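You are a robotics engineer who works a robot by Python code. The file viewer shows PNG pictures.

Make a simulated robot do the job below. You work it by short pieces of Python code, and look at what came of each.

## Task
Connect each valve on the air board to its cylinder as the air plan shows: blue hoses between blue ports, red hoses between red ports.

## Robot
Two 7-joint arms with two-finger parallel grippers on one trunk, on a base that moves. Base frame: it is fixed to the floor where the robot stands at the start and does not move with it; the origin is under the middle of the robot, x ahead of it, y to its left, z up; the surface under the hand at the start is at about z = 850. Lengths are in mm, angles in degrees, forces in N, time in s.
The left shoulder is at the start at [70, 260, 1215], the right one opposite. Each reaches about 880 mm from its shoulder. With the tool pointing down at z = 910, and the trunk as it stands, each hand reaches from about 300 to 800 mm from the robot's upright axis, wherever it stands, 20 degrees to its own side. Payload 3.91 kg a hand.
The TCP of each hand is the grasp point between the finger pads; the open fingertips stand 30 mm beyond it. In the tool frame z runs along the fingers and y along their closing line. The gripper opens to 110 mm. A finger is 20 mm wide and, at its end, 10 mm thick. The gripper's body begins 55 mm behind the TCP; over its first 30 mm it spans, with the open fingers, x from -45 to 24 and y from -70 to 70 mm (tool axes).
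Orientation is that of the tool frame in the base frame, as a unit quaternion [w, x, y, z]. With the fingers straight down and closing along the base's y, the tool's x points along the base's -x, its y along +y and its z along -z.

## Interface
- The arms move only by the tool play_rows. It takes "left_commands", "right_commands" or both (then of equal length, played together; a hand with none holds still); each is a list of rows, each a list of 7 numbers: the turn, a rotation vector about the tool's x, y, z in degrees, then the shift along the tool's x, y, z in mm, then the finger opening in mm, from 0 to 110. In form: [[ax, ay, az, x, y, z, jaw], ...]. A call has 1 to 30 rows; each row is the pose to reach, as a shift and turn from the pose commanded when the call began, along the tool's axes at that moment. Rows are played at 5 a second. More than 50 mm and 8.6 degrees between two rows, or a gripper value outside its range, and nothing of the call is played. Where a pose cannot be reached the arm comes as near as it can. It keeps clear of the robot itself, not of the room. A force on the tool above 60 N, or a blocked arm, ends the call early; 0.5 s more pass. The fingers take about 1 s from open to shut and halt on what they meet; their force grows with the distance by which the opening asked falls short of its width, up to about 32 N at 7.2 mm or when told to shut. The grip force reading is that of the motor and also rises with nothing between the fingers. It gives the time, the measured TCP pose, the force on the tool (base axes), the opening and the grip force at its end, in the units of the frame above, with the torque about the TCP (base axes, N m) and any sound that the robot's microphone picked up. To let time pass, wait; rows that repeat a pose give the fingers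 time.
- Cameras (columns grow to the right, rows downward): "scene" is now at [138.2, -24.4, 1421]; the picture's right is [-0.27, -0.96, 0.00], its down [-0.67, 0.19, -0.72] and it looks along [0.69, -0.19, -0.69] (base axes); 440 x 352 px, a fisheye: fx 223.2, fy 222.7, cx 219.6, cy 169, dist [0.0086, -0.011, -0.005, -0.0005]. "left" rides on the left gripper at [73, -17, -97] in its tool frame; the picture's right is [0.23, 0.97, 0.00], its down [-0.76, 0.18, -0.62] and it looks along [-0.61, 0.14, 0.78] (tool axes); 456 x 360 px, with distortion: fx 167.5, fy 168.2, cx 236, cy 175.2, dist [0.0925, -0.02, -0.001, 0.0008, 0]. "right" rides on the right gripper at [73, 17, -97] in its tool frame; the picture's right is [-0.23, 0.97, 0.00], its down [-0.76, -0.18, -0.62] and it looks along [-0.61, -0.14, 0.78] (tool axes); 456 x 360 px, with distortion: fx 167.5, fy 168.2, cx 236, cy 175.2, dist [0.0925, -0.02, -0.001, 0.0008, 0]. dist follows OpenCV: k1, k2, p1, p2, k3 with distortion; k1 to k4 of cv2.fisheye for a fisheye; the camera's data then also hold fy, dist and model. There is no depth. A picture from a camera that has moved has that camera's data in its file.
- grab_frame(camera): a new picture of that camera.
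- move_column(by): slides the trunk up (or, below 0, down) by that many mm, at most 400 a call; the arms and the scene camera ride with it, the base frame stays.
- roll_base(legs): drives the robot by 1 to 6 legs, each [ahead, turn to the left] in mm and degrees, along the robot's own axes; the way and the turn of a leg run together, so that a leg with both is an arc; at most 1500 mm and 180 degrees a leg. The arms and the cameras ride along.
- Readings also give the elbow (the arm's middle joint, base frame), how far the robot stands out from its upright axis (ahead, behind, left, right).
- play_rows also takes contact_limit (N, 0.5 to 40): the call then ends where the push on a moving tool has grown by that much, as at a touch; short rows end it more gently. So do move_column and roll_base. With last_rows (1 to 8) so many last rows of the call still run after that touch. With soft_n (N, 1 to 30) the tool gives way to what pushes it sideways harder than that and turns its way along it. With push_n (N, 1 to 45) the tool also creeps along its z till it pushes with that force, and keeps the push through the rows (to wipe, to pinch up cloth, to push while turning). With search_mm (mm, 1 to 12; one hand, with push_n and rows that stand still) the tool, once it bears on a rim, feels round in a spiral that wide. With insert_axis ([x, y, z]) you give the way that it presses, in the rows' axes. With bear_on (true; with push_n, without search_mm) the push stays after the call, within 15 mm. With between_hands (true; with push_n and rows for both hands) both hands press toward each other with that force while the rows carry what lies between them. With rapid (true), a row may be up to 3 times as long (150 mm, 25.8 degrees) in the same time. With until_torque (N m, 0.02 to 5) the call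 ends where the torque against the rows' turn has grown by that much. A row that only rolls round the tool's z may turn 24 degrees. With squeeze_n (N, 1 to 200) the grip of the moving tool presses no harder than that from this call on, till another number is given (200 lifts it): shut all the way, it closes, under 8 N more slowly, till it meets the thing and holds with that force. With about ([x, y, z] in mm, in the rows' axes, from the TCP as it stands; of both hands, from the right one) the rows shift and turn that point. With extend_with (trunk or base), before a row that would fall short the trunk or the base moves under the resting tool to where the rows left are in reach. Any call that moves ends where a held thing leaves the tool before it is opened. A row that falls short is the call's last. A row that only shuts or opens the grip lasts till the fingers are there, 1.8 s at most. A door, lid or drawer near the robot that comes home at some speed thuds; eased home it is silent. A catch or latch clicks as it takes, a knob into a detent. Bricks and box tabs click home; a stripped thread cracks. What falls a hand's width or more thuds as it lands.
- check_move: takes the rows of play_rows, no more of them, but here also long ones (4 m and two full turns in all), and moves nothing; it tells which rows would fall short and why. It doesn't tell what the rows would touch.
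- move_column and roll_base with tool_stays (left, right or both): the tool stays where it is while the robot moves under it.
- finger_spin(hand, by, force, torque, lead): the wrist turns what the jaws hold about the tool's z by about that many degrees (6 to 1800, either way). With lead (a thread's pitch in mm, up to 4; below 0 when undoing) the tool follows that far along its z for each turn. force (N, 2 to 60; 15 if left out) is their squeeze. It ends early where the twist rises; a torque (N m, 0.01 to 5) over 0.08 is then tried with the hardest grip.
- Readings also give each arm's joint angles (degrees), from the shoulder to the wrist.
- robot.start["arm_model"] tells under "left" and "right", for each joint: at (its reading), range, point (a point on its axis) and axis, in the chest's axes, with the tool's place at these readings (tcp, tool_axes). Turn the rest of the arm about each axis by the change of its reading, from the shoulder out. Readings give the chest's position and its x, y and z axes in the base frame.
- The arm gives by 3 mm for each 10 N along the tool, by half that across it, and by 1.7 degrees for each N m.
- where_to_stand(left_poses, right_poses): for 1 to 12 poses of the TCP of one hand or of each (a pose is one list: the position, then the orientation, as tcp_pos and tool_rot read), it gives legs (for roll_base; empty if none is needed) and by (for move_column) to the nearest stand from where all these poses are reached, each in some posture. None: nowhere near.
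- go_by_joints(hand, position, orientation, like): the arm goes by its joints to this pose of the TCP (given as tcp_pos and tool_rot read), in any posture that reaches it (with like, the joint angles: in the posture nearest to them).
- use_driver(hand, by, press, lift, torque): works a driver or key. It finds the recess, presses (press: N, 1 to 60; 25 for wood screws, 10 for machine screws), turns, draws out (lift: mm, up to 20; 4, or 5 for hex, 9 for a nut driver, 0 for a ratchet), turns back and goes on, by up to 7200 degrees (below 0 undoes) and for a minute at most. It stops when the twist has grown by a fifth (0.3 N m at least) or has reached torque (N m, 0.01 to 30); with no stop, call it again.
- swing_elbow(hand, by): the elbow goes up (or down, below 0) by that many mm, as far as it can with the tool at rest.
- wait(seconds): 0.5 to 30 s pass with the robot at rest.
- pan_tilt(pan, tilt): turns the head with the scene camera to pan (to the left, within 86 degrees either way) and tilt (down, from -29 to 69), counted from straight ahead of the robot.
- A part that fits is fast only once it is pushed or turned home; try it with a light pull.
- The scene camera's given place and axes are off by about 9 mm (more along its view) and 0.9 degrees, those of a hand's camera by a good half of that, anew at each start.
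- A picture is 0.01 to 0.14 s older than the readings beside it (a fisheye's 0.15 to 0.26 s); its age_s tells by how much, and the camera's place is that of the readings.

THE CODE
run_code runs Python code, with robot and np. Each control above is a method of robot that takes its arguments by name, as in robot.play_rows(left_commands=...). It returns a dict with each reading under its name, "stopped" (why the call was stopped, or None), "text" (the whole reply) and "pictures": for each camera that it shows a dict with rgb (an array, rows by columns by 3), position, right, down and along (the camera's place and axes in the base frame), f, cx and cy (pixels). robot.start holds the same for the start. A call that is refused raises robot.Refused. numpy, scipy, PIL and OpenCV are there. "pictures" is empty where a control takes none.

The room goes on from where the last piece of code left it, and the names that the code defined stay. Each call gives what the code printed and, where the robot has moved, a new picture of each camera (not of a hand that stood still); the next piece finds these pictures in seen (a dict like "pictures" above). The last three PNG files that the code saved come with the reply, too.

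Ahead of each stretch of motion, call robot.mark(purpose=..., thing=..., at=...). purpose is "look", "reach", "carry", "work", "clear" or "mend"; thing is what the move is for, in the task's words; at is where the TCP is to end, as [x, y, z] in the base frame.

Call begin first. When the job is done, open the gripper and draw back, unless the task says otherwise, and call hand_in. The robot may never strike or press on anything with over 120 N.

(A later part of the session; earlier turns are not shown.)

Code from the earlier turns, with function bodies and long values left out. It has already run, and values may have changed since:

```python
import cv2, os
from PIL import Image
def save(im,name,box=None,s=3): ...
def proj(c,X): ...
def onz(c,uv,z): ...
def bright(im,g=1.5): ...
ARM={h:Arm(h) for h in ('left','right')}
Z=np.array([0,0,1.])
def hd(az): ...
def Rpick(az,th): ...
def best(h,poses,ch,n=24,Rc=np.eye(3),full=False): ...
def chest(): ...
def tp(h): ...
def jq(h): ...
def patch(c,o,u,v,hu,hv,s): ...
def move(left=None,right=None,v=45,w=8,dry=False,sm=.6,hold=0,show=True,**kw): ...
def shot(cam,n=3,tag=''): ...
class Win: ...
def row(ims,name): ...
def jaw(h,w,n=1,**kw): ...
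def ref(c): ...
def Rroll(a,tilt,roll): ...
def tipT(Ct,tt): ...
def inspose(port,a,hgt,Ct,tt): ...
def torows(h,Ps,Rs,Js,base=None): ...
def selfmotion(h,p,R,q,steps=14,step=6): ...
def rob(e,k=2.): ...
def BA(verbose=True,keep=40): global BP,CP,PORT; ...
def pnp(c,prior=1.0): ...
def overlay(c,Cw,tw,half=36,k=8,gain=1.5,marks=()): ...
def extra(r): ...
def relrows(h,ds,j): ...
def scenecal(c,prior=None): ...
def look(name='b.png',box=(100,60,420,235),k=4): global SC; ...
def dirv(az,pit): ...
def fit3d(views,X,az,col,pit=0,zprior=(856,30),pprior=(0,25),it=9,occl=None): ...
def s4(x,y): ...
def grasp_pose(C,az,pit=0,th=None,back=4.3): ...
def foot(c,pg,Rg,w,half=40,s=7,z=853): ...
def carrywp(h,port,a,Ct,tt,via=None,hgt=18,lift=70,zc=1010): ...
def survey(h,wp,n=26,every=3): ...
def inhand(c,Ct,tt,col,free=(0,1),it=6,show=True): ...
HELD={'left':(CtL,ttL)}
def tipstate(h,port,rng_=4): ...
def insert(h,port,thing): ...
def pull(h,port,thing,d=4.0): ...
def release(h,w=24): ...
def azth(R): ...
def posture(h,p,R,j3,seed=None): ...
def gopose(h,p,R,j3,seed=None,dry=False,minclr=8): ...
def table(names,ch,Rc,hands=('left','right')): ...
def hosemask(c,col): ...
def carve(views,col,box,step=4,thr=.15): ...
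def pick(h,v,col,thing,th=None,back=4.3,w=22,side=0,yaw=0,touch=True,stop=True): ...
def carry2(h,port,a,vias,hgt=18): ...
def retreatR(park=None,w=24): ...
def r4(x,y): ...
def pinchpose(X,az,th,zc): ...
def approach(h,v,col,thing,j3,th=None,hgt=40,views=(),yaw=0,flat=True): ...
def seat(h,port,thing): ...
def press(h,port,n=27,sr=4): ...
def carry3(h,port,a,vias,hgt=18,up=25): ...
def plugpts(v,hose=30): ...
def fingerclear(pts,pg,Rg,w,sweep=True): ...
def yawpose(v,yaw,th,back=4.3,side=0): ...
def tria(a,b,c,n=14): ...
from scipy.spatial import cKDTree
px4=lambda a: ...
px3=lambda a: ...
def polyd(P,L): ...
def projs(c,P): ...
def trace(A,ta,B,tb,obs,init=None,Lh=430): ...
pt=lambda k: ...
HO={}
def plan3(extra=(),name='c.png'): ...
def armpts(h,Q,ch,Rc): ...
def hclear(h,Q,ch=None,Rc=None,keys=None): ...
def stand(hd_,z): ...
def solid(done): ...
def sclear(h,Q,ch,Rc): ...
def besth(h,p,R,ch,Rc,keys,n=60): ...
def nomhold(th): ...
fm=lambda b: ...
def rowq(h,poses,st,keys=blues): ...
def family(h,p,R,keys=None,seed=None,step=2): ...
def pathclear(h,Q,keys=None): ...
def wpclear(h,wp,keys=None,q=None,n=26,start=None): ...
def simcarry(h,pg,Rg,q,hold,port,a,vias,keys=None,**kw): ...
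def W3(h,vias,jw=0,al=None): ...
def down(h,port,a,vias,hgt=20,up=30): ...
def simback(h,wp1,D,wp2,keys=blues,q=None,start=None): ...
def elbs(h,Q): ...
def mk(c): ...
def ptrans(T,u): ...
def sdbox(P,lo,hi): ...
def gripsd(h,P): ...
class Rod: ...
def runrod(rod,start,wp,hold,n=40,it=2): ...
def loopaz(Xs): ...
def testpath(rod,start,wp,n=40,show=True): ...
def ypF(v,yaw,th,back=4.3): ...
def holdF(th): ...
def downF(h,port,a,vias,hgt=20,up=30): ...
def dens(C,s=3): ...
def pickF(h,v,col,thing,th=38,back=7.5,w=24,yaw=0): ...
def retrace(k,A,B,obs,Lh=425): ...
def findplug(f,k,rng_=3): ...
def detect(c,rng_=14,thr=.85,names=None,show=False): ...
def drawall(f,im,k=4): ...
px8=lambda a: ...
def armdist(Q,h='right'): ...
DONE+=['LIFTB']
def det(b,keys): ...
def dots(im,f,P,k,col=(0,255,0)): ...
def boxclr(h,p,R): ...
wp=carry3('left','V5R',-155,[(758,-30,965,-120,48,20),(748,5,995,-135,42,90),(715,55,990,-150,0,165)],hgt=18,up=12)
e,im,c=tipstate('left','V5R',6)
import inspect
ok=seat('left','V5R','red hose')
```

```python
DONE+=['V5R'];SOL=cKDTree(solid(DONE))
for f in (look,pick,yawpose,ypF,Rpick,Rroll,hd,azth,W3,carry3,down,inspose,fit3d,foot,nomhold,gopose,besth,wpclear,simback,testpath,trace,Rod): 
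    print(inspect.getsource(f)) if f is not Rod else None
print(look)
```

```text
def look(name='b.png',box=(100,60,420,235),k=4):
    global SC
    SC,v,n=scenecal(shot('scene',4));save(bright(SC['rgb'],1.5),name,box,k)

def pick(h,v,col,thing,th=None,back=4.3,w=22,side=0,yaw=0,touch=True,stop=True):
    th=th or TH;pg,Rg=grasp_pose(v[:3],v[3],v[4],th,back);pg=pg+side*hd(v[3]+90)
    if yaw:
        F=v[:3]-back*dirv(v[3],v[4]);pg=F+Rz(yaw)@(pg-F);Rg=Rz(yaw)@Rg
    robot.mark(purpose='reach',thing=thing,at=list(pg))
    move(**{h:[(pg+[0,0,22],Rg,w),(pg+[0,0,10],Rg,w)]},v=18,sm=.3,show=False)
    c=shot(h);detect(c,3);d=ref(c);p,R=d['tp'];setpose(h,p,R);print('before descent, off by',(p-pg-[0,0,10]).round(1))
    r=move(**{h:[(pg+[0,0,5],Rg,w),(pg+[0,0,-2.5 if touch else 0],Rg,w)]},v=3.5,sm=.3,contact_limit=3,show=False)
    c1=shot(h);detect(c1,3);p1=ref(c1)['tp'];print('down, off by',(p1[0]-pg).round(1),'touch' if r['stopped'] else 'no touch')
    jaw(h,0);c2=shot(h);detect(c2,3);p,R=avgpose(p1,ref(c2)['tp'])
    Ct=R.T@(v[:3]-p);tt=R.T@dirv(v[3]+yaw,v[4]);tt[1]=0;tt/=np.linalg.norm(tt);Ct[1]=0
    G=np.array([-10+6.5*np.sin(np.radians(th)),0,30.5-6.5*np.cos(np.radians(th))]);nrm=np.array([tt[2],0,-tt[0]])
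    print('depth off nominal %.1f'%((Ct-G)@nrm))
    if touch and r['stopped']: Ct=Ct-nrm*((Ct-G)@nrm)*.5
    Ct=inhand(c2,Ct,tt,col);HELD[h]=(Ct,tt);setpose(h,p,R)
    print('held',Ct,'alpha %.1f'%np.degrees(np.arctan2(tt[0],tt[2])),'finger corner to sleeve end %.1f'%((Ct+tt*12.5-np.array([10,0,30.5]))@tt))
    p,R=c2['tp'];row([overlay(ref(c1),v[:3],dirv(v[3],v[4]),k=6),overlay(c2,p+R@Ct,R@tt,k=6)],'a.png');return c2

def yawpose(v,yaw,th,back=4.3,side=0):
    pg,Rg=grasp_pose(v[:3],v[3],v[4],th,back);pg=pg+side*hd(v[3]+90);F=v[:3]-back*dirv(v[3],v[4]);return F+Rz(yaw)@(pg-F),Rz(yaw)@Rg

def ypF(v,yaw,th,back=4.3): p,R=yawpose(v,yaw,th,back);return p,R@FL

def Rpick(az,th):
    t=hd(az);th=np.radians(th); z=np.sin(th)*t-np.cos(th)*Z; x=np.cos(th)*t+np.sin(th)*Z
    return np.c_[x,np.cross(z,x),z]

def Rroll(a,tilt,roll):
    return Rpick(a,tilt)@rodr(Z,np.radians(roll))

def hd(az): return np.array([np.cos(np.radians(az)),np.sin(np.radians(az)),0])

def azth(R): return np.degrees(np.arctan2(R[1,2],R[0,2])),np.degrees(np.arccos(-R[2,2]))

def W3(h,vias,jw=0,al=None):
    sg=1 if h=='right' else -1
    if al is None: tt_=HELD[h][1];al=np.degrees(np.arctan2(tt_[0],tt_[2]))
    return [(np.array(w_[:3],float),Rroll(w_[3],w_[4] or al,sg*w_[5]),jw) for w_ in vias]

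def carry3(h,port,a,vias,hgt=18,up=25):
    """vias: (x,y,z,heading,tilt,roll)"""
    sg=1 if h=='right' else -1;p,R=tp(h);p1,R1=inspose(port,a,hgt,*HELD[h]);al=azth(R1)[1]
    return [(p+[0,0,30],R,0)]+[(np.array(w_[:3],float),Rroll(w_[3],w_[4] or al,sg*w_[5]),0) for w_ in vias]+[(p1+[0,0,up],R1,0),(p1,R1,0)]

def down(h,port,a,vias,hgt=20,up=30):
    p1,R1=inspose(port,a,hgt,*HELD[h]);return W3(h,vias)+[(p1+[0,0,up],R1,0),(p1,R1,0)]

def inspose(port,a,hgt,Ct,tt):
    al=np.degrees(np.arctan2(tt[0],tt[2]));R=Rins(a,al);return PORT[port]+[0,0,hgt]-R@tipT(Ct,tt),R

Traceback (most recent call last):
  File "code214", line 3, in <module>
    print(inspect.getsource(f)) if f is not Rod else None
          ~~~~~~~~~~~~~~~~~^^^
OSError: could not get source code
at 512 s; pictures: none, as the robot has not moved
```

```python
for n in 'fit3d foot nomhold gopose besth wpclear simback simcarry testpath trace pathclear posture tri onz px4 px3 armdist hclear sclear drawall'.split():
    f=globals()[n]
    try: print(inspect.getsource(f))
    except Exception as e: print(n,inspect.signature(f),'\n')
look('b.png',(60,0,380,240),4)
```

```text
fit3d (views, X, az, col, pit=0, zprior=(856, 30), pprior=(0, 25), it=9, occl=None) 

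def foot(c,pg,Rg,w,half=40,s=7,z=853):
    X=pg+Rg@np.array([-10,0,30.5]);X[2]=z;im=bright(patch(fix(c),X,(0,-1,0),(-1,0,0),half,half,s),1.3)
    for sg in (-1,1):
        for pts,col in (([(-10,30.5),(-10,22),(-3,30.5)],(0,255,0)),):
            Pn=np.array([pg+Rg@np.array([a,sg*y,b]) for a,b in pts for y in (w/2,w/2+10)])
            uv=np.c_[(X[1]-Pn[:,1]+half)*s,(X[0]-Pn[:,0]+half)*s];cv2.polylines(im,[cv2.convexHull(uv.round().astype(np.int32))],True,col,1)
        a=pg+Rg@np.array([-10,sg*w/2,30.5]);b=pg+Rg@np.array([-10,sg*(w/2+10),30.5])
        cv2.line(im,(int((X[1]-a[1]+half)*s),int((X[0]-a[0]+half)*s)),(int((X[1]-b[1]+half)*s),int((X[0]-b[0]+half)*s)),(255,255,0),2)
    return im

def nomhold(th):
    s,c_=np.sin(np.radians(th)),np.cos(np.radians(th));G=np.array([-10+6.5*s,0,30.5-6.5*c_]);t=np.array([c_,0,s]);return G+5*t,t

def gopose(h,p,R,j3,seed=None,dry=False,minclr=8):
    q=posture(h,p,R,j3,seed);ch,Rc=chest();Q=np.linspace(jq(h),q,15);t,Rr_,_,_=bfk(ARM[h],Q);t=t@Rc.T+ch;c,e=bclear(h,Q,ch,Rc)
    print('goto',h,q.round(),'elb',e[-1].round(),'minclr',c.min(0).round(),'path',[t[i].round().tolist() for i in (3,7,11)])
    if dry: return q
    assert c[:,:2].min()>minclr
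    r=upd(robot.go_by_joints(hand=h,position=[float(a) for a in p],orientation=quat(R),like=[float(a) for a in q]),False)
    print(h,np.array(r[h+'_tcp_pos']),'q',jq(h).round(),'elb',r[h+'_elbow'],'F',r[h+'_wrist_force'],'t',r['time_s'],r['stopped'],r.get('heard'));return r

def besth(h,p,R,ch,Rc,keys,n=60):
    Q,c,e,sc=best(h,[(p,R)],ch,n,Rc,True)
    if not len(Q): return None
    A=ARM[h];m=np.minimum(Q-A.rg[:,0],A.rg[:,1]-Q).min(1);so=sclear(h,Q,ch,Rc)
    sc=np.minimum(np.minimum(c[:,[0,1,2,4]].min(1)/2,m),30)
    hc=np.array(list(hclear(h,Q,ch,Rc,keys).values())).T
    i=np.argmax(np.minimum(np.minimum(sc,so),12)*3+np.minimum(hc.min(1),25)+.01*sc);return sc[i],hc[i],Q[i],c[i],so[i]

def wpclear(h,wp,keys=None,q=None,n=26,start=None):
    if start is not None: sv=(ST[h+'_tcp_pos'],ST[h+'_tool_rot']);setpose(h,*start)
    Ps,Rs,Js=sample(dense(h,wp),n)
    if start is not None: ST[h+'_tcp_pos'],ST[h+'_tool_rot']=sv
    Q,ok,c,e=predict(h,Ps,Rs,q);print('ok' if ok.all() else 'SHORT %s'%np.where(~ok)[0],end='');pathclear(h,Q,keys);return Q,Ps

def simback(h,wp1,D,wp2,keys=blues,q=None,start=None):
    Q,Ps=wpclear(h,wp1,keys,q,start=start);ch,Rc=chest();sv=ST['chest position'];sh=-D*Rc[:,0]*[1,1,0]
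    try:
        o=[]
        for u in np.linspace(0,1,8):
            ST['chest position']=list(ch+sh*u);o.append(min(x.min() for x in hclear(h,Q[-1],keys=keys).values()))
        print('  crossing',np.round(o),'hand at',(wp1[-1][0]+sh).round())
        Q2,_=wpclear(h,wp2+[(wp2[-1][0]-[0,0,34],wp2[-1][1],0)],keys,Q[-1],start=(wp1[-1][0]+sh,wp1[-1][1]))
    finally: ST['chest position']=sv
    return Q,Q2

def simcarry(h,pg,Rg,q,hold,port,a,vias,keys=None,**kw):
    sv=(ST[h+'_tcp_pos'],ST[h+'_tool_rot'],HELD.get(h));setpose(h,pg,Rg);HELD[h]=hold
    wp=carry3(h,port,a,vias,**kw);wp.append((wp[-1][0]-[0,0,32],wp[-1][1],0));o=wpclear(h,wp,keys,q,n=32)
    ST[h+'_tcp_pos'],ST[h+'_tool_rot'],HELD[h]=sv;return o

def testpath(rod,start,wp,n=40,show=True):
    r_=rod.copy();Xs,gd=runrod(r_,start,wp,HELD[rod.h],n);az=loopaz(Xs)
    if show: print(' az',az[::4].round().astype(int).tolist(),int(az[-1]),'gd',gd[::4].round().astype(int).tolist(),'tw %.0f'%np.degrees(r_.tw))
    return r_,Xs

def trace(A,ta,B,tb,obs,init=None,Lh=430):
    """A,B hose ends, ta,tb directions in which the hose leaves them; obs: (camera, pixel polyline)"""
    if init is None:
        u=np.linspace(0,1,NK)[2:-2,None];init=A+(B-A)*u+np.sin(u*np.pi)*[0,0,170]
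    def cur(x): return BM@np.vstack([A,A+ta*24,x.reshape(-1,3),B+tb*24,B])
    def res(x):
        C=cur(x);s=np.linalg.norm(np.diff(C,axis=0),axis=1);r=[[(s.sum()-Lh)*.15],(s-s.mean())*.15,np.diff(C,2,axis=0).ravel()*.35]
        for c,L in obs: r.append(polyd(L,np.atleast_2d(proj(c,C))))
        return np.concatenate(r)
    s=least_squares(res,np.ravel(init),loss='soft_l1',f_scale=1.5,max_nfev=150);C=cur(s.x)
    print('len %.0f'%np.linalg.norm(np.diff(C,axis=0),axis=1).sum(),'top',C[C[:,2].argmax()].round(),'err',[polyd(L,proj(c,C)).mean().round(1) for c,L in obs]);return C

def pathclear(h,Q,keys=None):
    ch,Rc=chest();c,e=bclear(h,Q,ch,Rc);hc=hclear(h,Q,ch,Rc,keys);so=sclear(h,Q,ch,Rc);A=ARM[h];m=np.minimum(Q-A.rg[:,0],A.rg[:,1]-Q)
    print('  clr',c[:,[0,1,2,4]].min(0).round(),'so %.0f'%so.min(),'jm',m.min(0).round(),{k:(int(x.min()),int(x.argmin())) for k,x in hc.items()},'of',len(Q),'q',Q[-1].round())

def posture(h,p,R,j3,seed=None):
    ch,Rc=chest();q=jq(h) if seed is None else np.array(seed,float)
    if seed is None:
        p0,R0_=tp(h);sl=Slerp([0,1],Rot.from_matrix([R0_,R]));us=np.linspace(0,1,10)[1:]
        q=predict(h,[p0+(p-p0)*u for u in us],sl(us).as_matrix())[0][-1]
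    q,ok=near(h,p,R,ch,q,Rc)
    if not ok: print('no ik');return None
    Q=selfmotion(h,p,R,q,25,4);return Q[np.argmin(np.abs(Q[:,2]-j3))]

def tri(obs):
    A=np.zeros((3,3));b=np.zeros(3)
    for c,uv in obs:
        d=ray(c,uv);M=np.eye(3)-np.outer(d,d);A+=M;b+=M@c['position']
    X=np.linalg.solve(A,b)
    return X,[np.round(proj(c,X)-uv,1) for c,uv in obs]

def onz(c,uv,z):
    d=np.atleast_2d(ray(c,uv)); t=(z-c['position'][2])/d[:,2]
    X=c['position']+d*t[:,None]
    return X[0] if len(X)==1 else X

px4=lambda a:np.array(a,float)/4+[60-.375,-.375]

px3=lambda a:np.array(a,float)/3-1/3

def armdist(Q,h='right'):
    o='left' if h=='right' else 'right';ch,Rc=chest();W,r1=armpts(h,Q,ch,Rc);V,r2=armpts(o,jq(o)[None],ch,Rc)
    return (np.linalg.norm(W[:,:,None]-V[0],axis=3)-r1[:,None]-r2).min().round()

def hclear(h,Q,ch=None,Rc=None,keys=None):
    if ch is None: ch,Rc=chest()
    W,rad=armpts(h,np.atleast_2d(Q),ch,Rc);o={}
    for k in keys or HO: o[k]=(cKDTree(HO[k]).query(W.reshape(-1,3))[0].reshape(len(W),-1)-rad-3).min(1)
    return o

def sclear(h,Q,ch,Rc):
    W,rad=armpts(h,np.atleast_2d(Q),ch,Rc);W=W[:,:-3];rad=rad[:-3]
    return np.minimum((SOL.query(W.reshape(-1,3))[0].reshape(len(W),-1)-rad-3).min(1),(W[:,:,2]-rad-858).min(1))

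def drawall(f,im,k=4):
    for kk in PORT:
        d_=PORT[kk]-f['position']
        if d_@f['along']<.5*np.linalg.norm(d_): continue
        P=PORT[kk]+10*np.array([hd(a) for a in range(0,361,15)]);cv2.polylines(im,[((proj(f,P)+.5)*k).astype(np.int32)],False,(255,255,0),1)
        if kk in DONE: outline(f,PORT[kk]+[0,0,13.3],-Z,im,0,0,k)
at 512 s; pictures: b.png
```

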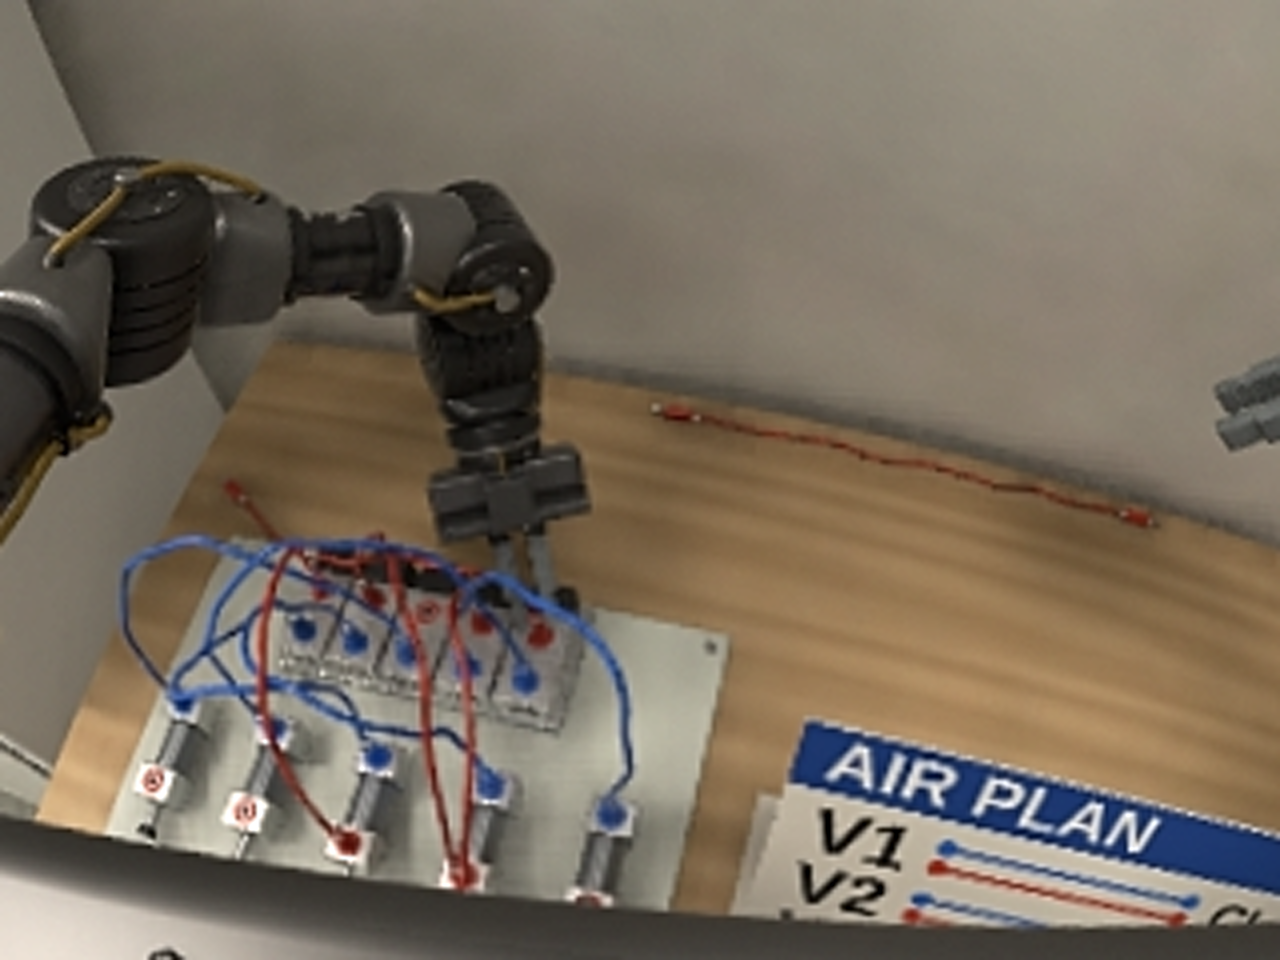

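```python
X0=onz(SC,px4((235,489)),856);print(X0)
for u in ((228,483),(245,500),(262,520),(280,543)): print(onz(SC,px4(u),854).round())
save(bright(SC['rgb'],1.5),'b.png',(100,100,220,190),11)
print(HELD['left'],jq('left').round(),chest())
print(type(SC),SC.keys())
im=bright(patch(SC,np.array([760,330,856.]),(0,-1,0),(-1,0,0),150,110,4),1.4);Image.fromarray(im).save('c.png')
```

```text
[783.8 406.7 856. ]
[791. 420. 854.]
[773. 391. 854.]
[753. 362. 854.]
[730. 333. 854.]
(array([-1.9,  0.6, 30.8]), array([0.6, 0. , 0.8])) [  79.   10. -116.   67.  -70.   42.  -15.] (array([ 241.4,  -84.8, 1349.4]), array([[ 1. , -0.1,  0. ],
       [ 0.1,  1. , -0. ],
       [-0. ,  0. ,  1. ]]))
<class 'dict'> dict_keys(['position', 'right', 'down', 'along', 'f', 'cx', 'cy', 'fy', 'dist', 'model', 'age_s', 'rgb', 'cam', 'tag'])
at 512 s; pictures: b.png, c.png
```

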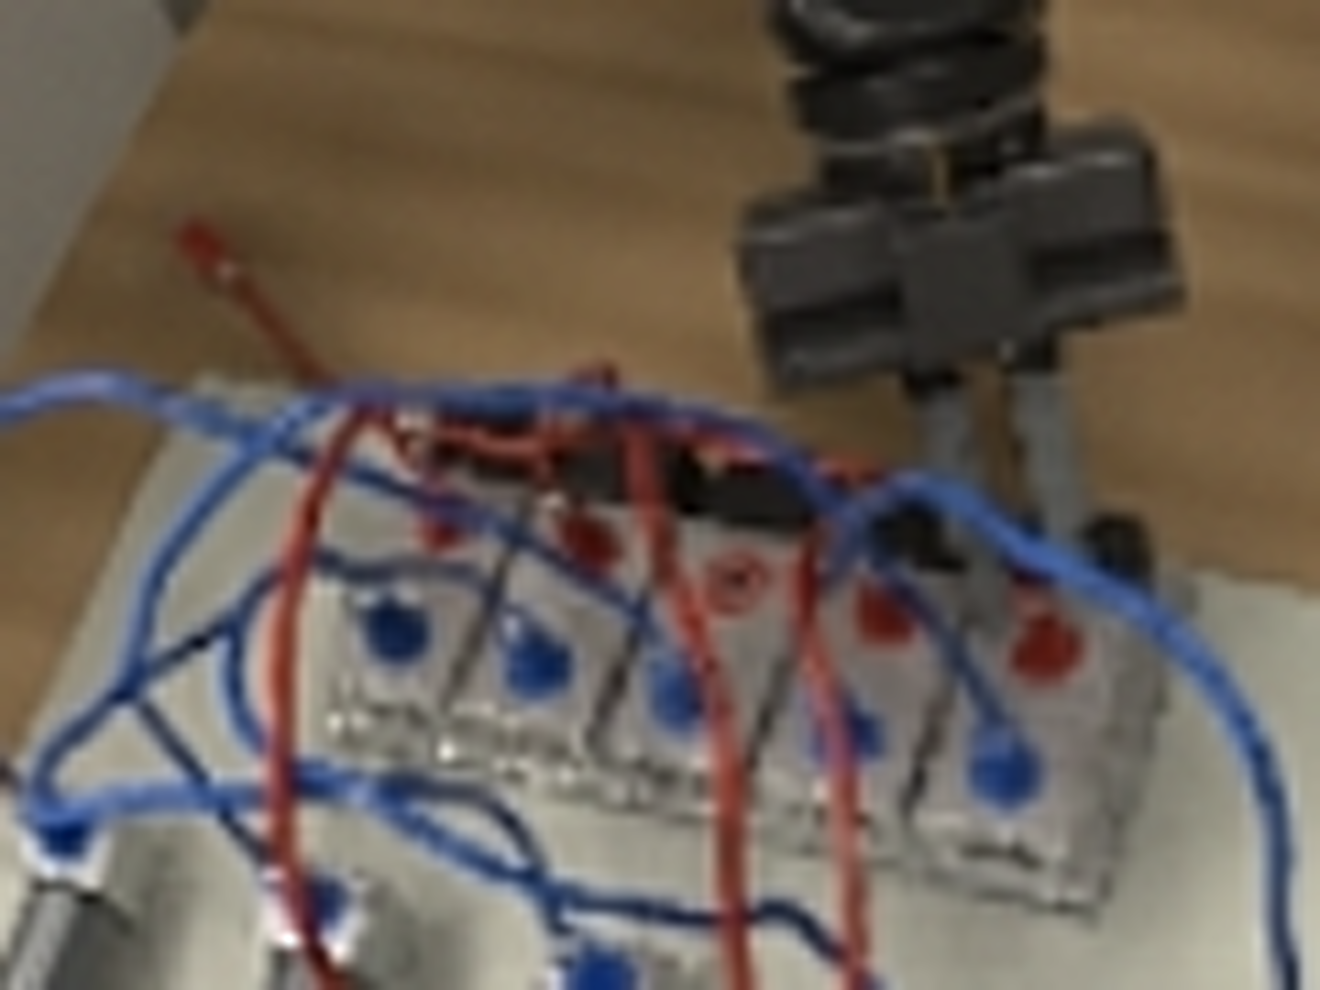

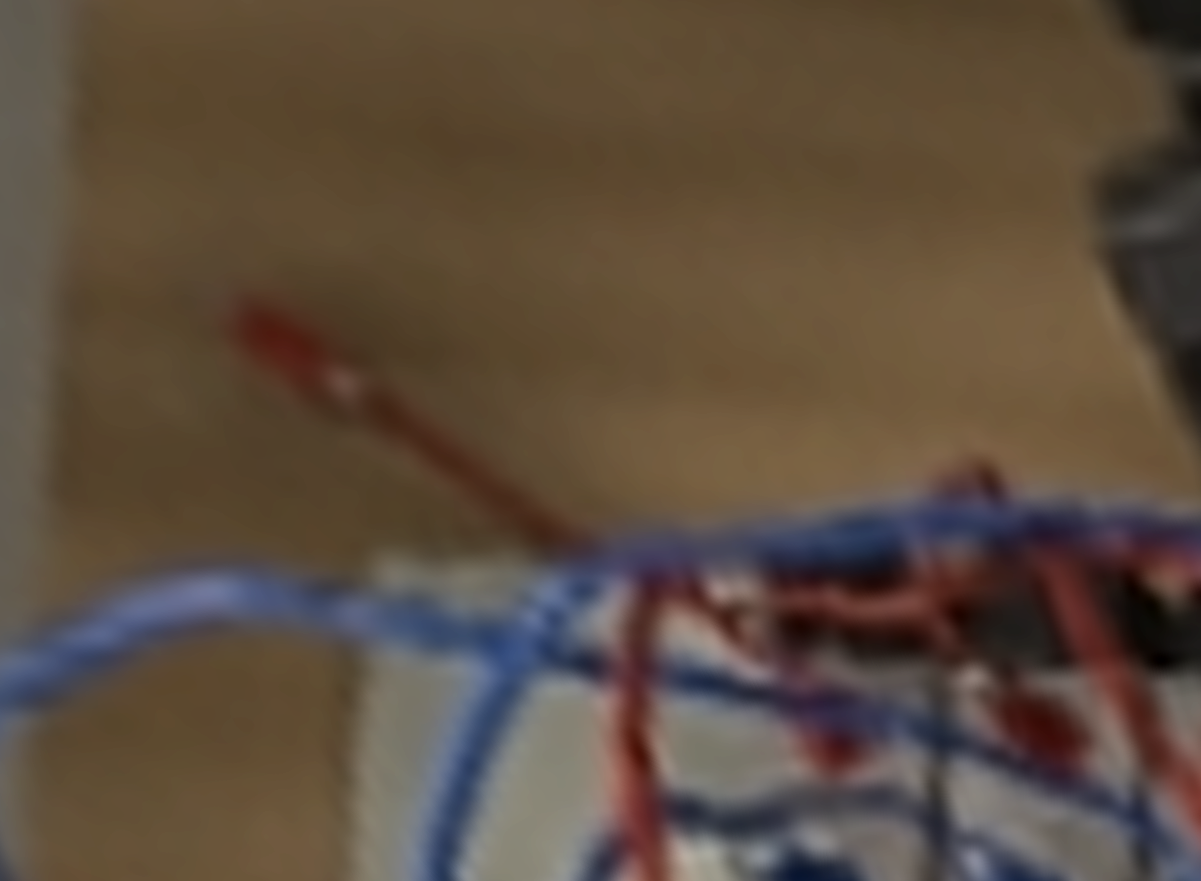

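```python
print([k for k in dir(Rod) if not k.startswith('__')])
print({k:(v_[v_[:,2].argmax()].round(),len(v_)) for k,v_ in HO.items()})
```

```text
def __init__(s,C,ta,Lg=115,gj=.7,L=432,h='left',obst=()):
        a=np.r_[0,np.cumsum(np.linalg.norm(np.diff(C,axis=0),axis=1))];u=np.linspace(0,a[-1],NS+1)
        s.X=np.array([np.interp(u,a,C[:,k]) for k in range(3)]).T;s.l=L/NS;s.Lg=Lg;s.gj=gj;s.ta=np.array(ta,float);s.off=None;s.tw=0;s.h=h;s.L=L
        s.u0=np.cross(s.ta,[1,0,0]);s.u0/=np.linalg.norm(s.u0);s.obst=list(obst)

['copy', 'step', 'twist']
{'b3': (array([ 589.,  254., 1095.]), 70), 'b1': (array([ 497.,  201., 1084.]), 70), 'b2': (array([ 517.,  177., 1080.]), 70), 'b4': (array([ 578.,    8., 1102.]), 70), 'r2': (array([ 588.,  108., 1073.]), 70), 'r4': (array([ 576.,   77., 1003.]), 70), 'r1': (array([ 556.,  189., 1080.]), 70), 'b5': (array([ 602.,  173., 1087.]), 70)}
at 512 s; pictures: none, as the robot has not moved
```

```python
vt=np.array([782,405,856,57,0.]);ch,Rc=chest();keys=['r1','b3','b5','b1','b2','r2']
print(keys)
for th in (38,42,45,50):
    for yaw in (-25,-12,0,12):
        pg,Rg=yawpose(vt,yaw,th,5);o=besth('left',pg,Rg,ch,Rc,keys)
        print(th,yaw,None if o is None else (round(o[0]),o[1].round(),o[2].round(),o[3].round(),round(o[4])))
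```

```text
['r1', 'b3', 'b5', 'b1', 'b2', 'r2']
38 -25 (30, array([ 62.,  35.,  87.,  71.,  99., 106.]), array([ 31.,  49., -50.,  91., -33., -58., -72.]), array([367.,  64., 256.,  19., 207.]), 38)
38 -12 (30, array([46., 64., 89., 69., 92., 88.]), array([  69.,   44., -109.,   87.,  -48.,  -51.,  -13.]), array([367.,  61., 266.,  19., 189.]), 43)
38 0 (26, array([42., 74., 99., 77., 95., 80.]), array([  76.,   35., -121.,   82.,  -58.,  -43.,   14.]), array([364., 103., 250., 109., 172.]), 43)
38 12 (19, array([ 51.,  82., 111.,  93., 107.,  82.]), array([  78.,   28., -126.,   75.,  -65.,  -34.,   30.]), array([356., 139., 236., 109., 155.]), 43)
42 -25 (22, array([52., 42., 76., 56., 88., 97.]), array([  74.,   48., -123.,   93.,  -24.,  -51.,  -32.]), array([367.,  43., 276.,  10., 211.]), 33)
42 -12 (30, array([32., 54., 79., 54., 79., 75.]), array([  70.,   43., -113.,   88.,  -46.,  -55.,  -10.]), array([367.,  66., 263.,  10., 193.]), 37)
42 0 (24, array([28., 26., 90., 64., 82., 66.]), array([ 44.,  40., -64.,  82., -60., -73., -23.]), array([364.,  86., 237.,  47., 174.]), 37)
42 12 (17, array([ 39.,  75., 100.,  83.,  96.,  68.]), array([  78.,   25., -128.,   74.,  -67.,  -37.,   34.]), array([350., 153., 230., 100., 157.]), 37)
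45 -25 (18, array([45., 31., 68., 46., 80., 90.]), array([  67.,   50., -114.,   94.,  -19.,  -56.,  -42.]), array([367.,  36., 277.,   3., 215.]), 29)
45 -12 (30, array([22., 45., 72., 43., 69., 66.]), array([  69.,   43., -112.,   89.,  -45.,  -60.,  -11.]), array([367.,  67., 262.,   3., 195.]), 33)
45 0 (25, array([17., 25., 85., 54., 72., 55.]), array([ 48.,  40., -71.,  82., -59., -73., -18.]), array([364.,  86., 239.,   3., 177.]), 33)
45 12 (15, array([30., 69., 92., 76., 87., 58.]), array([  77.,   23., -129.,   73.,  -69.,  -39.,   37.]), array([345., 163., 225.,  93., 158.]), 33)
50 -25 (12, array([35., 22., 58., 29., 68., 79.]), array([  76.,   44., -135.,   94.,  -11.,  -60.,  -32.]), array([367.,  56., 270., -11., 220.]), 24)
50 -12 (30, array([ 6., 30., 63., 24., 53., 51.]), array([  67.,   42., -113.,   89.,  -41.,  -66.,  -12.]), array([367.,  71., 259., -11., 200.]), 24)
50 0 (30, array([-1., -0., 63., 39., 56., 37.]), array([ 41.,  41., -68.,  86., -35., -82., -41.]), array([365.,  84., 236., -11., 180.]), 21)
50 12 (12, array([18., 60., 76., 65., 74., 42.]), array([  76.,   19., -135.,   71.,  -72.,  -39.,   44.]), array([334., 188., 214.,  79., 160.]), 25)
at 512 s; pictures: none, as the robot has not moved
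```

```python
chB=ch-188*Rc[:,0]*[1,1,0]
for th in (38,42,45):
    for a in (-20,-35,-50,-65,-80):
        p1,R1=inspose('LIFTR',a,-14,*nomhold(th));o=besth('left',p1,R1,chB,Rc,keys)
        print(th,a,None if o is None else (round(o[0]),o[1].round(),o[2].round(),o[3].round(),round(o[4])))
```

```text
38 -20 (25, array([ 75., 103.,  70., 107., 142., 154.]), array([-16.,  23.,  18., 119., -56., -32.,  40.]), array([323., 243., 164., -29., 544.]), 47)
38 -35 (30, array([ 83.,  83.,  68., 107., 151., 174.]), array([-13.,  47.,  -2., 114., -43., -15.,  43.]), array([347., 224., 256.,  30., 525.]), 47)
38 -50 (30, array([ 87.,  62.,  65., 103., 149., 179.]), array([  60.,   71., -114.,  108.,    4.,    5.,   55.]), array([369., 181., 293.,  30., 502.]), 47)
38 -65 (30, array([ 90.,  41.,  61.,  92., 137., 182.]), array([  65.,   69., -114.,  100.,   -6.,   21.,   48.]), array([389., 140., 314.,  30., 478.]), 47)
38 -80 (30, array([ 92.,  20.,  55.,  75., 121., 180.]), array([ 42.,  63., -69.,  88., -46.,  29.,  24.]), array([406.,  99., 299.,  30., 455.]), 27)
42 -20 (23, array([ 70.,  99.,  69.,  99., 135., 151.]), array([-14.,  30.,  12., 121., -55., -35.,  47.]), array([321., 243., 191., -13., 539.]), 58)
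42 -35 (29, array([ 83.,  80.,  67.,  99., 144., 171.]), array([-11.,  43.,   3., 115., -54., -20.,  45.]), array([344., 217., 243.,  32., 521.]), 58)
42 -50 (30, array([ 87.,  60.,  64.,  96., 142., 178.]), array([ -1.,  56., -14., 108., -49.,  -4.,  41.]), array([366., 172., 283.,  43., 499.]), 56)
42 -65 (30, array([ 90.,  41.,  60.,  85., 130., 181.]), array([ 45.,  70., -82., 101., -25.,  15.,  43.]), array([385., 138., 311.,  43., 476.]), 50)
42 -80 (30, array([ 91.,  21.,  50.,  69., 115., 177.]), array([ 46.,  64., -74.,  91., -45.,  25.,  27.]), array([401., 106., 302.,  43., 454.]), 31)
45 -20 (23, array([ 67.,  96.,  68.,  94., 130., 149.]), array([-12.,  32.,   9., 121., -58., -38.,  53.]), array([319., 244., 201.,  -8., 535.]), 67)
45 -35 (28, array([ 82.,  77.,  67.,  94., 138., 168.]), array([ -8.,  46.,  -1., 116., -55., -22.,  50.]), array([341., 212., 252.,  43., 517.]), 64)
45 -50 (30, array([ 86.,  58.,  64.,  90., 137., 178.]), array([  5.,  61., -26., 109., -44.,  -5.,  46.]), array([362., 172., 289.,  51., 496.]), 61)
45 -65 (30, array([ 89.,  41.,  60.,  80., 125., 181.]), array([  63.,   69., -105.,  103.,  -19.,   13.,   48.]), array([381., 141., 309.,  51., 474.]), 51)
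45 -80 (30, array([ 90.,  21.,  46.,  64., 110., 174.]), array([ 53.,  65., -83.,  94., -41.,  23.,  30.]), array([397., 113., 304.,  51., 453.]), 35)
at 512 s; pictures: none, as the robot has not moved
```

```python
from scipy.interpolate import CubicSpline
O=np.vstack(list(HO.values()));OB=[(cKDTree(O),O)]
def mkrod(P,h='left',L=418,obst=OB):
    P=np.array(P,float);a=np.r_[0,np.cumsum(np.linalg.norm(np.diff(P,axis=0),axis=1))];C=CubicSpline(a,P)(np.linspace(0,a[-1],80));print('len',np.linalg.norm(np.diff(C,axis=0),axis=1).sum().round());return Rod(C,Z,150,.8,L,h,obst)
th=40;yaw=-8;pg,Rg=yawpose(vt,yaw,th,6);HELDsv=HELD['left'];HELD['left']=nomhold(th)
B=vt[:3]-20*hd(57)
rod=mkrod([pt('V5R'),pt('V5R')+[1,3,25],(662,100,992),(688,170,985),(705,250,930),(735,330,870),B])
for i in range(6): rod.step(pg,Rg,HELD['left'],4)
print(rod.X.round()[::2])
im=np.array(Image.fromarray(bright(SC['rgb'],1.5)).resize((440*8,352*8),Image.BICUBIC))
for u in (proj(SC,rod.X)+.5)*8: cv2.circle(im,tuple(int(a) for a in u),3,(0,255,0),-1)
Image.fromarray(im[800:1520,800:1760]).save('b.png')
```

```text
len 432.0
[[650.  55. 935.]
 [655.  77. 974.]
 [664. 120. 988.]
 [674. 164. 979.]
 [683. 204. 957.]
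 [693. 241. 931.]
 [705. 277. 904.]
 [721. 314. 880.]
 [742. 352. 863.]
 [769. 389. 856.]]
at 512 s; pictures: b.png
```

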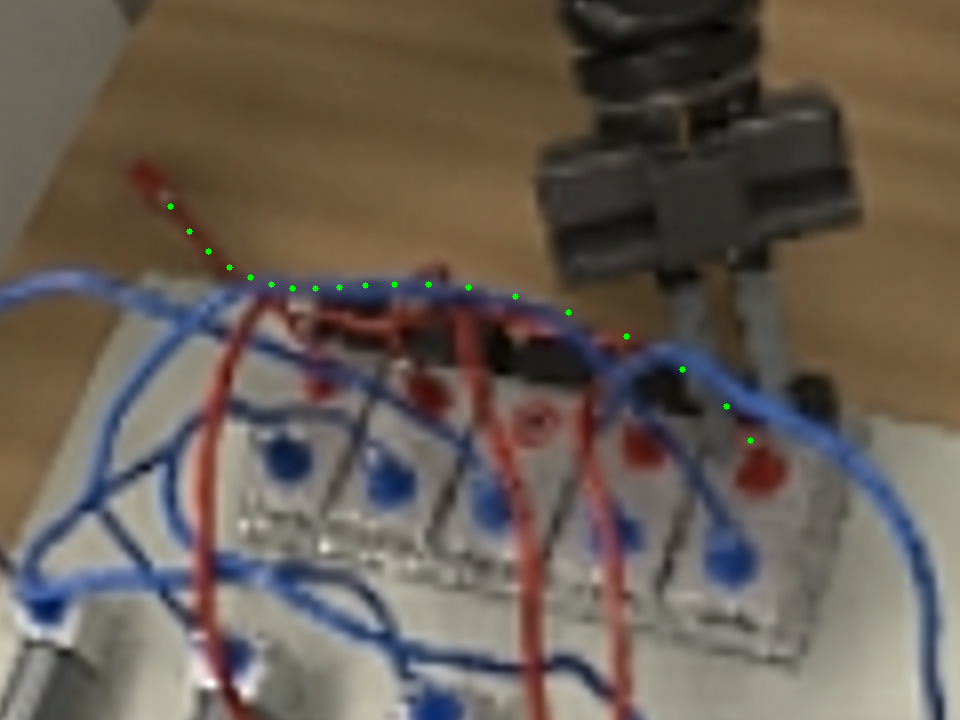

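```python
qp=besth('left',pg,Rg,ch,Rc,keys)[2];print(qp.round())
sh=-188*Rc[:,0]*[1,1,0]
def tryit(v1,v2,a,rodsim=True):
    wp1=[(pg+[-3,-8,30],Rg,0)]+W3('left',v1);wp2=down('left','LIFTR',a,v2)
    Q,Q2=simback('left',wp1,188,wp2,keys+['b4'],qp,start=(pg,Rg))
    if rodsim:
        r1_,X1=testpath(rod,(pg,Rg),wp1,30)
        e=(wp1[-1][0]+sh,wp1[-1][1]);r2_,X2=testpath(r1_,wp1[-1][:2],[(*e,0)],12)
        r3_,X3=testpath(r2_,e,wp2+[(wp2[-1][0]-[0,0,34],wp2[-1][1],0)],24)
        Xs=np.vstack([X1,X2,X3]);print('stretch',(np.linalg.norm(np.diff(Xs,axis=1),axis=2).sum(1)-418).round()[::3]);return Xs
for sg in (1,-1):
    print('sign',sg)
    Xs=tryit([(765,330,980,40,40,sg*15),(745,250,1075,15,35,sg*60),(715,175,1150,-25,30,sg*120),(665,120,1168,-60,28,sg*180)],[(440,150,1130,-55,32,180),(425,215,1050,-50,42,180)],-45,rodsim=False)
```

```text
[ 43.  45. -64.  87. -50. -68. -37.]
sign 1
SHORT [12 13 14 15 16 17 18 19 20 21 22 23 24 25]  clr [106.  68.  12. 186.] so 9 jm [85.  1. 66.  1.  1.  1. 66.] {'r1': (-51, 7), 'b3': (-38, 5), 'b5': (-13, 6), 'b1': (-51, 14), 'b2': (-53, 10), 'r2': (-51, 10), 'b4': (43, 10)} of 26 q [  52.   36.  -81.  143.   83. -114.  -44.]
  crossing [47. 35. 19. 17. 27. 35. 24. 24.] hand at [ 478.  103. 1168.]
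SHORT [ 0  1  2  3  4  5  6  7  8  9 10 11 12 13 14 15 16 17 18 19 20 21 22 23 24 25]  clr [159. 168. -11. 460.] so 51 jm [67.  1. 66.  1.  1.  1. 41.] {'r1': (9, 9), 'b3': (72, 25), 'b5': (62, 20), 'b1': (16, 1), 'b2': (8, 1), 'r2': (45, 2), 'b4': (101, 2)} of 26 q [  27.  -22.   68.  113.   23. -114. -131.]
sign -1
SHORT [18 19 20 21 22 23 24 25]  clr [235.  42. 153. 189.] so 48 jm [72. 60. 46.  1.  1. 44.  1.] {'r1': (28, 6), 'b3': (37, 2), 'b5': (48, 9), 'b1': (71, 0), 'b2': (74, 7), 'r2': (54, 5), 'b4': (112, 20)} of 26 q [  98.   37.  -59.  143.  -83.   -0. -171.]
  crossing [174. 166. 162. 161. 163. 169. 178. 190.] hand at [ 478.  103. 1168.]
SHORT [ 0  1  2  3  4  5  6  7  8  9 10 11 12 13 14 15 16 17 18 19 20 21 22 23 24 25]  clr [193. 124. 130. 433.] so 66 jm [49. 35.  1.  1.  1.  9.  1.] {'r1': (-1, 10), 'b3': (74, 6), 'b5': (66, 7), 'b1': (23, 7), 'b2': (18, 7), 'r2': (54, 8), 'b4': (99, 7)} of 26 q [  75.   28. -146.  132.  -83. -106. -171.]
at 512 s; pictures: none, as the robot has not moved
```

```python
print(ARM['left'].rg.T)
qp=posture('left',pg,Rg,-115,[70,43,-113,88,-46,-55,-10]);print(qp.round())
wp1=[(pg+[-3,-8,30],Rg,0)]+W3('left',[(765,330,980,40,40,15),(745,250,1075,15,35,60),(715,175,1150,-25,30,120),(665,120,1168,-60,28,180)])
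Q,Ps=wpclear('left',wp1,keys,qp,start=(pg,Rg));print(np.c_[Q,Ps].round()[::2])
for a,t_ in ((-60,28),(-60,35),(-80,35),(-40,30),(-90,45)):
    p_=np.array([665,120,1168.]);R_=Rroll(a,t_,180);Qs,c,e,sc=best('left',[(p_,R_)],ch,60,Rc,True);i=np.argsort(-sc)[:3];print(a,t_,Qs[i].round().tolist(),sc[i].round())
```

```text
[[ -66.  -23. -147.    2.  -84. -115. -172.]
 [ 170.  147.  147.  144.   84.  115.  172.]]
[  72.   40. -115.   86.  -52.  -51.   -1.]
ok  clr [249.  49. 220. 186.] so 46 jm [74. 64. 33. 10.  1. 62. 57.] {'r1': (37, 0), 'b3': (39, 4), 'b5': (48, 12), 'b1': (66, 0), 'b2': (75, 9), 'r2': (71, 11)} of 26 q [ 95.  46. -84. 134. -69.  -2. 115.]
[[  73.   41. -114.   88.  -55.  -52.    1.  770.  386.  892.]
 [  76.   41. -109.   97.  -67.  -53.   13.  767.  362.  937.]
 [  79.   41. -106.  105.  -77.  -52.   27.  764.  331.  978.]
 [  82.   42. -102.  111.  -82.  -49.   39.  759.  304. 1010.]
 [  86.   42. -101.  118.  -83.  -45.   50.  752.  279. 1041.]
 [  89.   43.  -99.  123.  -83.  -40.   60.  745.  254. 1070.]
 [  91.   43.  -96.  126.  -82.  -34.   67.  738.  231. 1093.]
 [  93.   45.  -93.  128.  -80.  -27.   72.  729.  210. 1115.]
 [  94.   46.  -90.  130.  -77.  -21.   78.  721.  189. 1135.]
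 [  95.   46.  -87.  132.  -75.  -16.   86.  710.  170. 1150.]
 [  96.   46.  -86.  132.  -74.  -11.   95.  696.  154. 1157.]
 [  96.   46.  -85.  133.  -72.   -6.  104.  682.  139. 1162.]
 [  96.   46.  -84.  134.  -70.   -2.  113.  668.  124. 1167.]]
-60 28 [[128.0, 37.0, -134.0, 134.0, -31.0, -2.0, 114.0], [127.0, 38.0, -132.0, 134.0, -33.0, -2.0, 114.0], [118.0, 43.0, -118.0, 134.0, -44.0, -2.0, 114.0]] [10. 10. 10.]
-60 35 [[127.0, 42.0, -137.0, 135.0, -24.0, -6.0, 109.0], [121.0, 46.0, -127.0, 135.0, -33.0, -6.0, 109.0], [120.0, 46.0, -125.0, 135.0, -34.0, -6.0, 109.0]] [9. 9. 9.]
-80 35 [[85.0, 50.0, -73.0, 127.0, -67.0, 9.0, 86.0], [85.0, 50.0, -73.0, 127.0, -67.0, 9.0, 86.0], [86.0, 50.0, -75.0, 127.0, -66.0, 9.0, 86.0]] [17. 17. 17.]
-40 30 [[133.0, 30.0, -141.0, 139.0, -27.0, -17.0, 138.0], [132.0, 30.0, -141.0, 139.0, -28.0, -17.0, 138.0], [129.0, 33.0, -134.0, 139.0, -34.0, -16.0, 139.0]] [5. 5. 5.]
-90 45 [[114.0, 51.0, -124.0, 123.0, -27.0, 22.0, 74.0], [71.0, 51.0, -58.0, 121.0, -69.0, 18.0, 69.0], [72.0, 51.0, -59.0, 122.0, -68.0, 18.0, 69.0]] [16. 15. 15.]
at 512 s; pictures: none, as the robot has not moved
```

```python
yaw=-12;pg,Rg=yawpose(vt,yaw,th,6);qp=posture('left',pg,Rg,-118,[70,43,-113,88,-46,-55,-10]);print(qp.round())
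rod=mkrod([pt('V5R'),pt('V5R')+[1,3,25],(662,100,992),(688,170,985),(705,250,930),(735,330,870),B])
for i in range(6): rod.step(pg,Rg,HELD['left'],4)
V1_=[(772,330,975,28,38,15),(752,250,1072,-5,35,65),(715,172,1150,-40,30,125),(665,115,1168,-65,28,180)]
V2_=[(435,150,1135,-60,32,180),(420,215,1050,-52,42,180)]
Xs=tryit(V1_,V2_,-48)
def show3(Xs,idx,name='b.png'):
    im=np.full((620,1500,3),255,np.uint8)
    def d(C,col,t=1):
        for off,f in ((0,lambda P:np.c_[(470-P[:,1])*1.15,(860-P[:,0])*1.15]),(560,lambda P:np.c_[(P[:,0]-370)*1.,(1300-P[:,2])*1.2]),(1020,lambda P:np.c_[(450-P[:,1])*1.,(1300-P[:,2])*1.2])):
            cv2.polylines(im,[(f(C)+[off,0]).round().astype(np.int32)],False,col,t,cv2.LINE_AA)
    for k,C in HO.items(): d(C,(120,150,255) if k[0]=='b' else (255,150,150),2)
    for n,i in enumerate(idx): u=n/max(len(idx)-1,1);d(Xs[i],(0,int(200*(1-u)),0),1+(n==len(idx)-1))
    Image.fromarray(im).save(name)
show3(Xs,list(range(0,len(Xs),5))+[len(Xs)-1])
```

```text
[  74.   42. -118.   88.  -46.  -51.   -7.]
len 432.0
ok  clr [249.  27. 221. 192.] so 43 jm [70. 65. 30. 12. 19. 63. 63.] {'r1': (40, 0), 'b3': (38, 3), 'b5': (58, 12), 'b1': (64, 0), 'b2': (80, 2), 'r2': (82, 0), 'b4': (99, 25)} of 26 q [100.  46. -91. 132. -63.   1. 109.]
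  crossing [83. 73. 70. 72. 74. 79. 77. 81.] hand at [ 478.   98. 1168.]
ok  clr [232. 115. 196. 439.] so 53 jm [ 71.  68.  43.   3.  21. 101.  63.] {'r1': (47, 12), 'b3': (63, 25), 'b5': (65, 24), 'b1': (48, 10), 'b2': (63, 7), 'r2': (99, 0), 'b4': (127, 0)} of 26 q [  53.   73. -104.  110.   -1.    1.   55.]
 az [-101, -142, -149, -101, -130, -133, -121, -108] -104 gd [29, 47, 43, 25, 30, 44, 46, 48] tw -40
 az [-97, -68, -46] -38 gd [49, 50, 50] tw 102
 az [-34, -38, -34, -35, -41, -35] -25 gd [50, 50, 50, 50, 49, 51] tw 57
stretch [-1. -2. -2. -2. -2. -1. -1. -1. -1. -1. -1. -0. -0. -0. -0. -0. -0. -0. -0. -0.  3.  5.]
at 512 s; pictures: b.png
```

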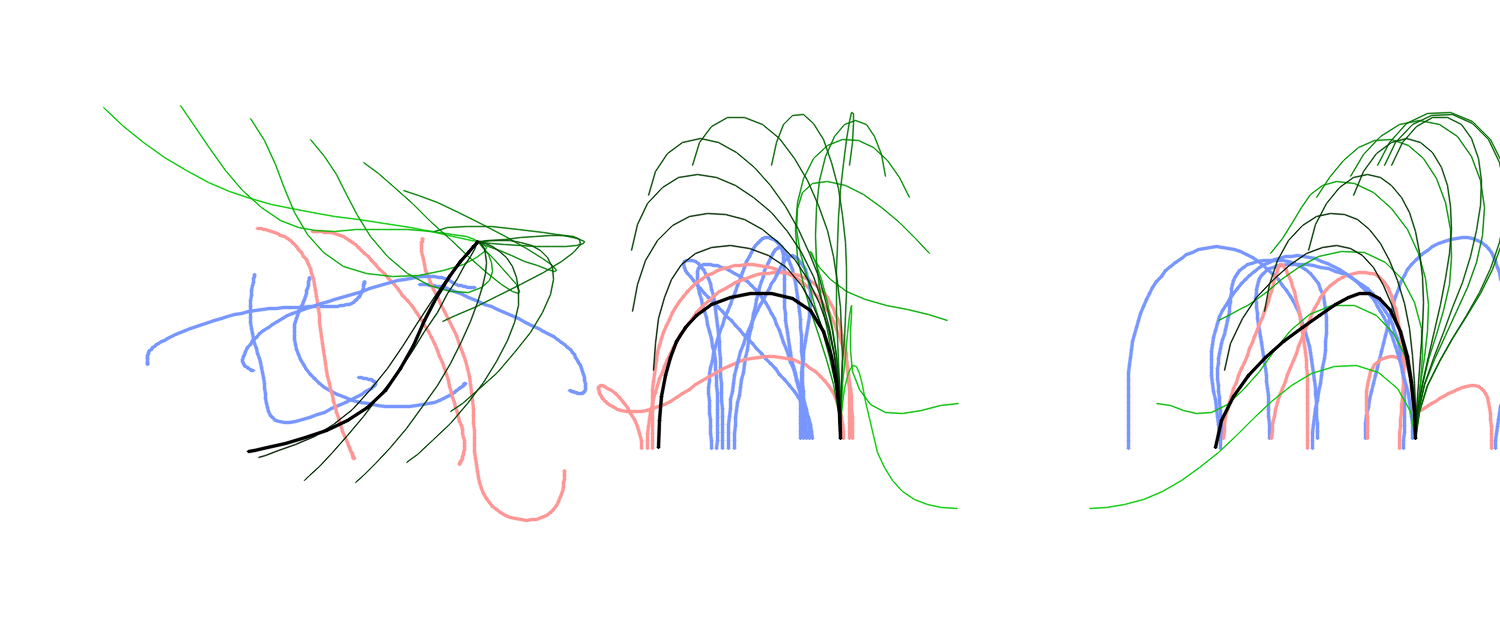

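```python
HELD['left']=HELDsv
C5=CubicSpline(np.arange(len(rod.X)),rod.X)(np.linspace(0,len(rod.X)-1,70));HO['r5']=C5
p,R=tp('left');print(p,azth(R))
wp=[(p-R[:,2]*42,R,24),(np.array([735,135,1005.]),Rpick(30,-25),24),(np.array([778,270,995.]),Rpick(38,8),24),(pg+[3,-12,75],Rpick(44,36),24),(pg+[0,0,55],Rg,24)]
Q,Ps=wpclear('left',wp,keys+['r5','b4']);print(np.c_[Q,Ps].round()[::3]);print(hclear('left',Q,keys=['r5'])['r5'].round())
move(left=wp,dry=True)
```

```text
[671.1  64.7 936.8] (np.float64(-155.46854503687698), np.float64(42.448869902543336))
ok  clr [269.  71. 197. 109.] so 59 jm [ 76.  33.  20.  46.  11.  68. 155.] {'r1': (63, 9), 'b3': (56, 25), 'b5': (44, 0), 'b1': (93, 25), 'b2': (89, 0), 'r2': (27, 0), 'r5': (5, 0), 'b4': (50, 0)} of 26 q [  86.   41. -127.   96.  -54.  -47.    6.]
[[  80.   10. -116.   67.  -71.   43.  -16.  677.   68.  944.]
 [  85.   13. -116.   68.  -73.   41.  -15.  708.   94.  978.]
 [  89.   19. -113.   76.  -71.   31.   -9.  730.  130.  999.]
 [  92.   25. -113.   83.  -70.   20.   -5.  747.  173. 1002.]
 [  93.   29. -115.   88.  -68.    8.   -2.  761.  217.  999.]
 [  94.   33. -117.   92.  -66.   -3.    1.  774.  261.  995.]
 [  93.   37. -120.   95.  -63.  -17.    3.  776.  304.  982.]
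 [  91.   39. -123.   98.  -60.  -31.    5.  775.  347.  966.]
 [  87.   41. -127.   97.  -55.  -45.    6.  771.  386.  940.]]
[ 6. 14. 21. 27. 32. 37. 43. 48. 52. 55. 59. 64. 69. 74. 79. 84. 87. 88. 88. 87. 86. 84. 80. 72. 61. 55.]
pred left 13 rows ok True minclr [273.  71. 198.  70. 108.] q [  86.   41. -127.   96.  -54.  -47.    5.] elb [ 567.  434. 1307.] jmarg [ 76.  33.  20.  46.  11.  68. 156.]
every row is in reach
at 512 s; pictures: scene
```

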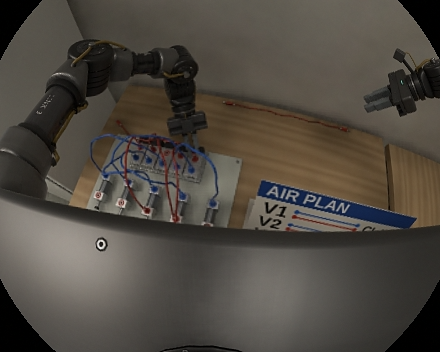

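```python
robot.mark(purpose='clear',thing='red hose in V5',at=list(wp[0][0]))
release('left',24)
p,R=tp('left');wp[0]=(p-R[:,2]*42,R,24)
robot.mark(purpose='reach',thing='free plug of the red hose from V5',at=list(wp[-1][0]))
move(left=wp,v=40)
c=shot('left');print(detect(c,3));cA=c
save(bright(c['rgb'],1.4),'a.png',(0,0,456,360),3)
look('b.png',(60,0,380,240),4)
```

```text
open 23.9 [-0.1, 0.1, -0.5]
left [767.4 392.6 933.1] err [-2.9  1.1 -1.2] [-0.2  0.2 -0.1] q [  84.   42. -124.   96.  -55.  -48.    3.] elb [ 559.  440. 1301.] clr [368.  65. 269.  68. 194.] F [-0.3, 0.0, -0.5] w 23.9 0.1
t 515.7 stopped None chest z 1349.8 {"left joints allow a turn about the tool's z of": [180.0, -360.0]}
{}
at 516 s; pictures: scene, left, a.png, b.png
```

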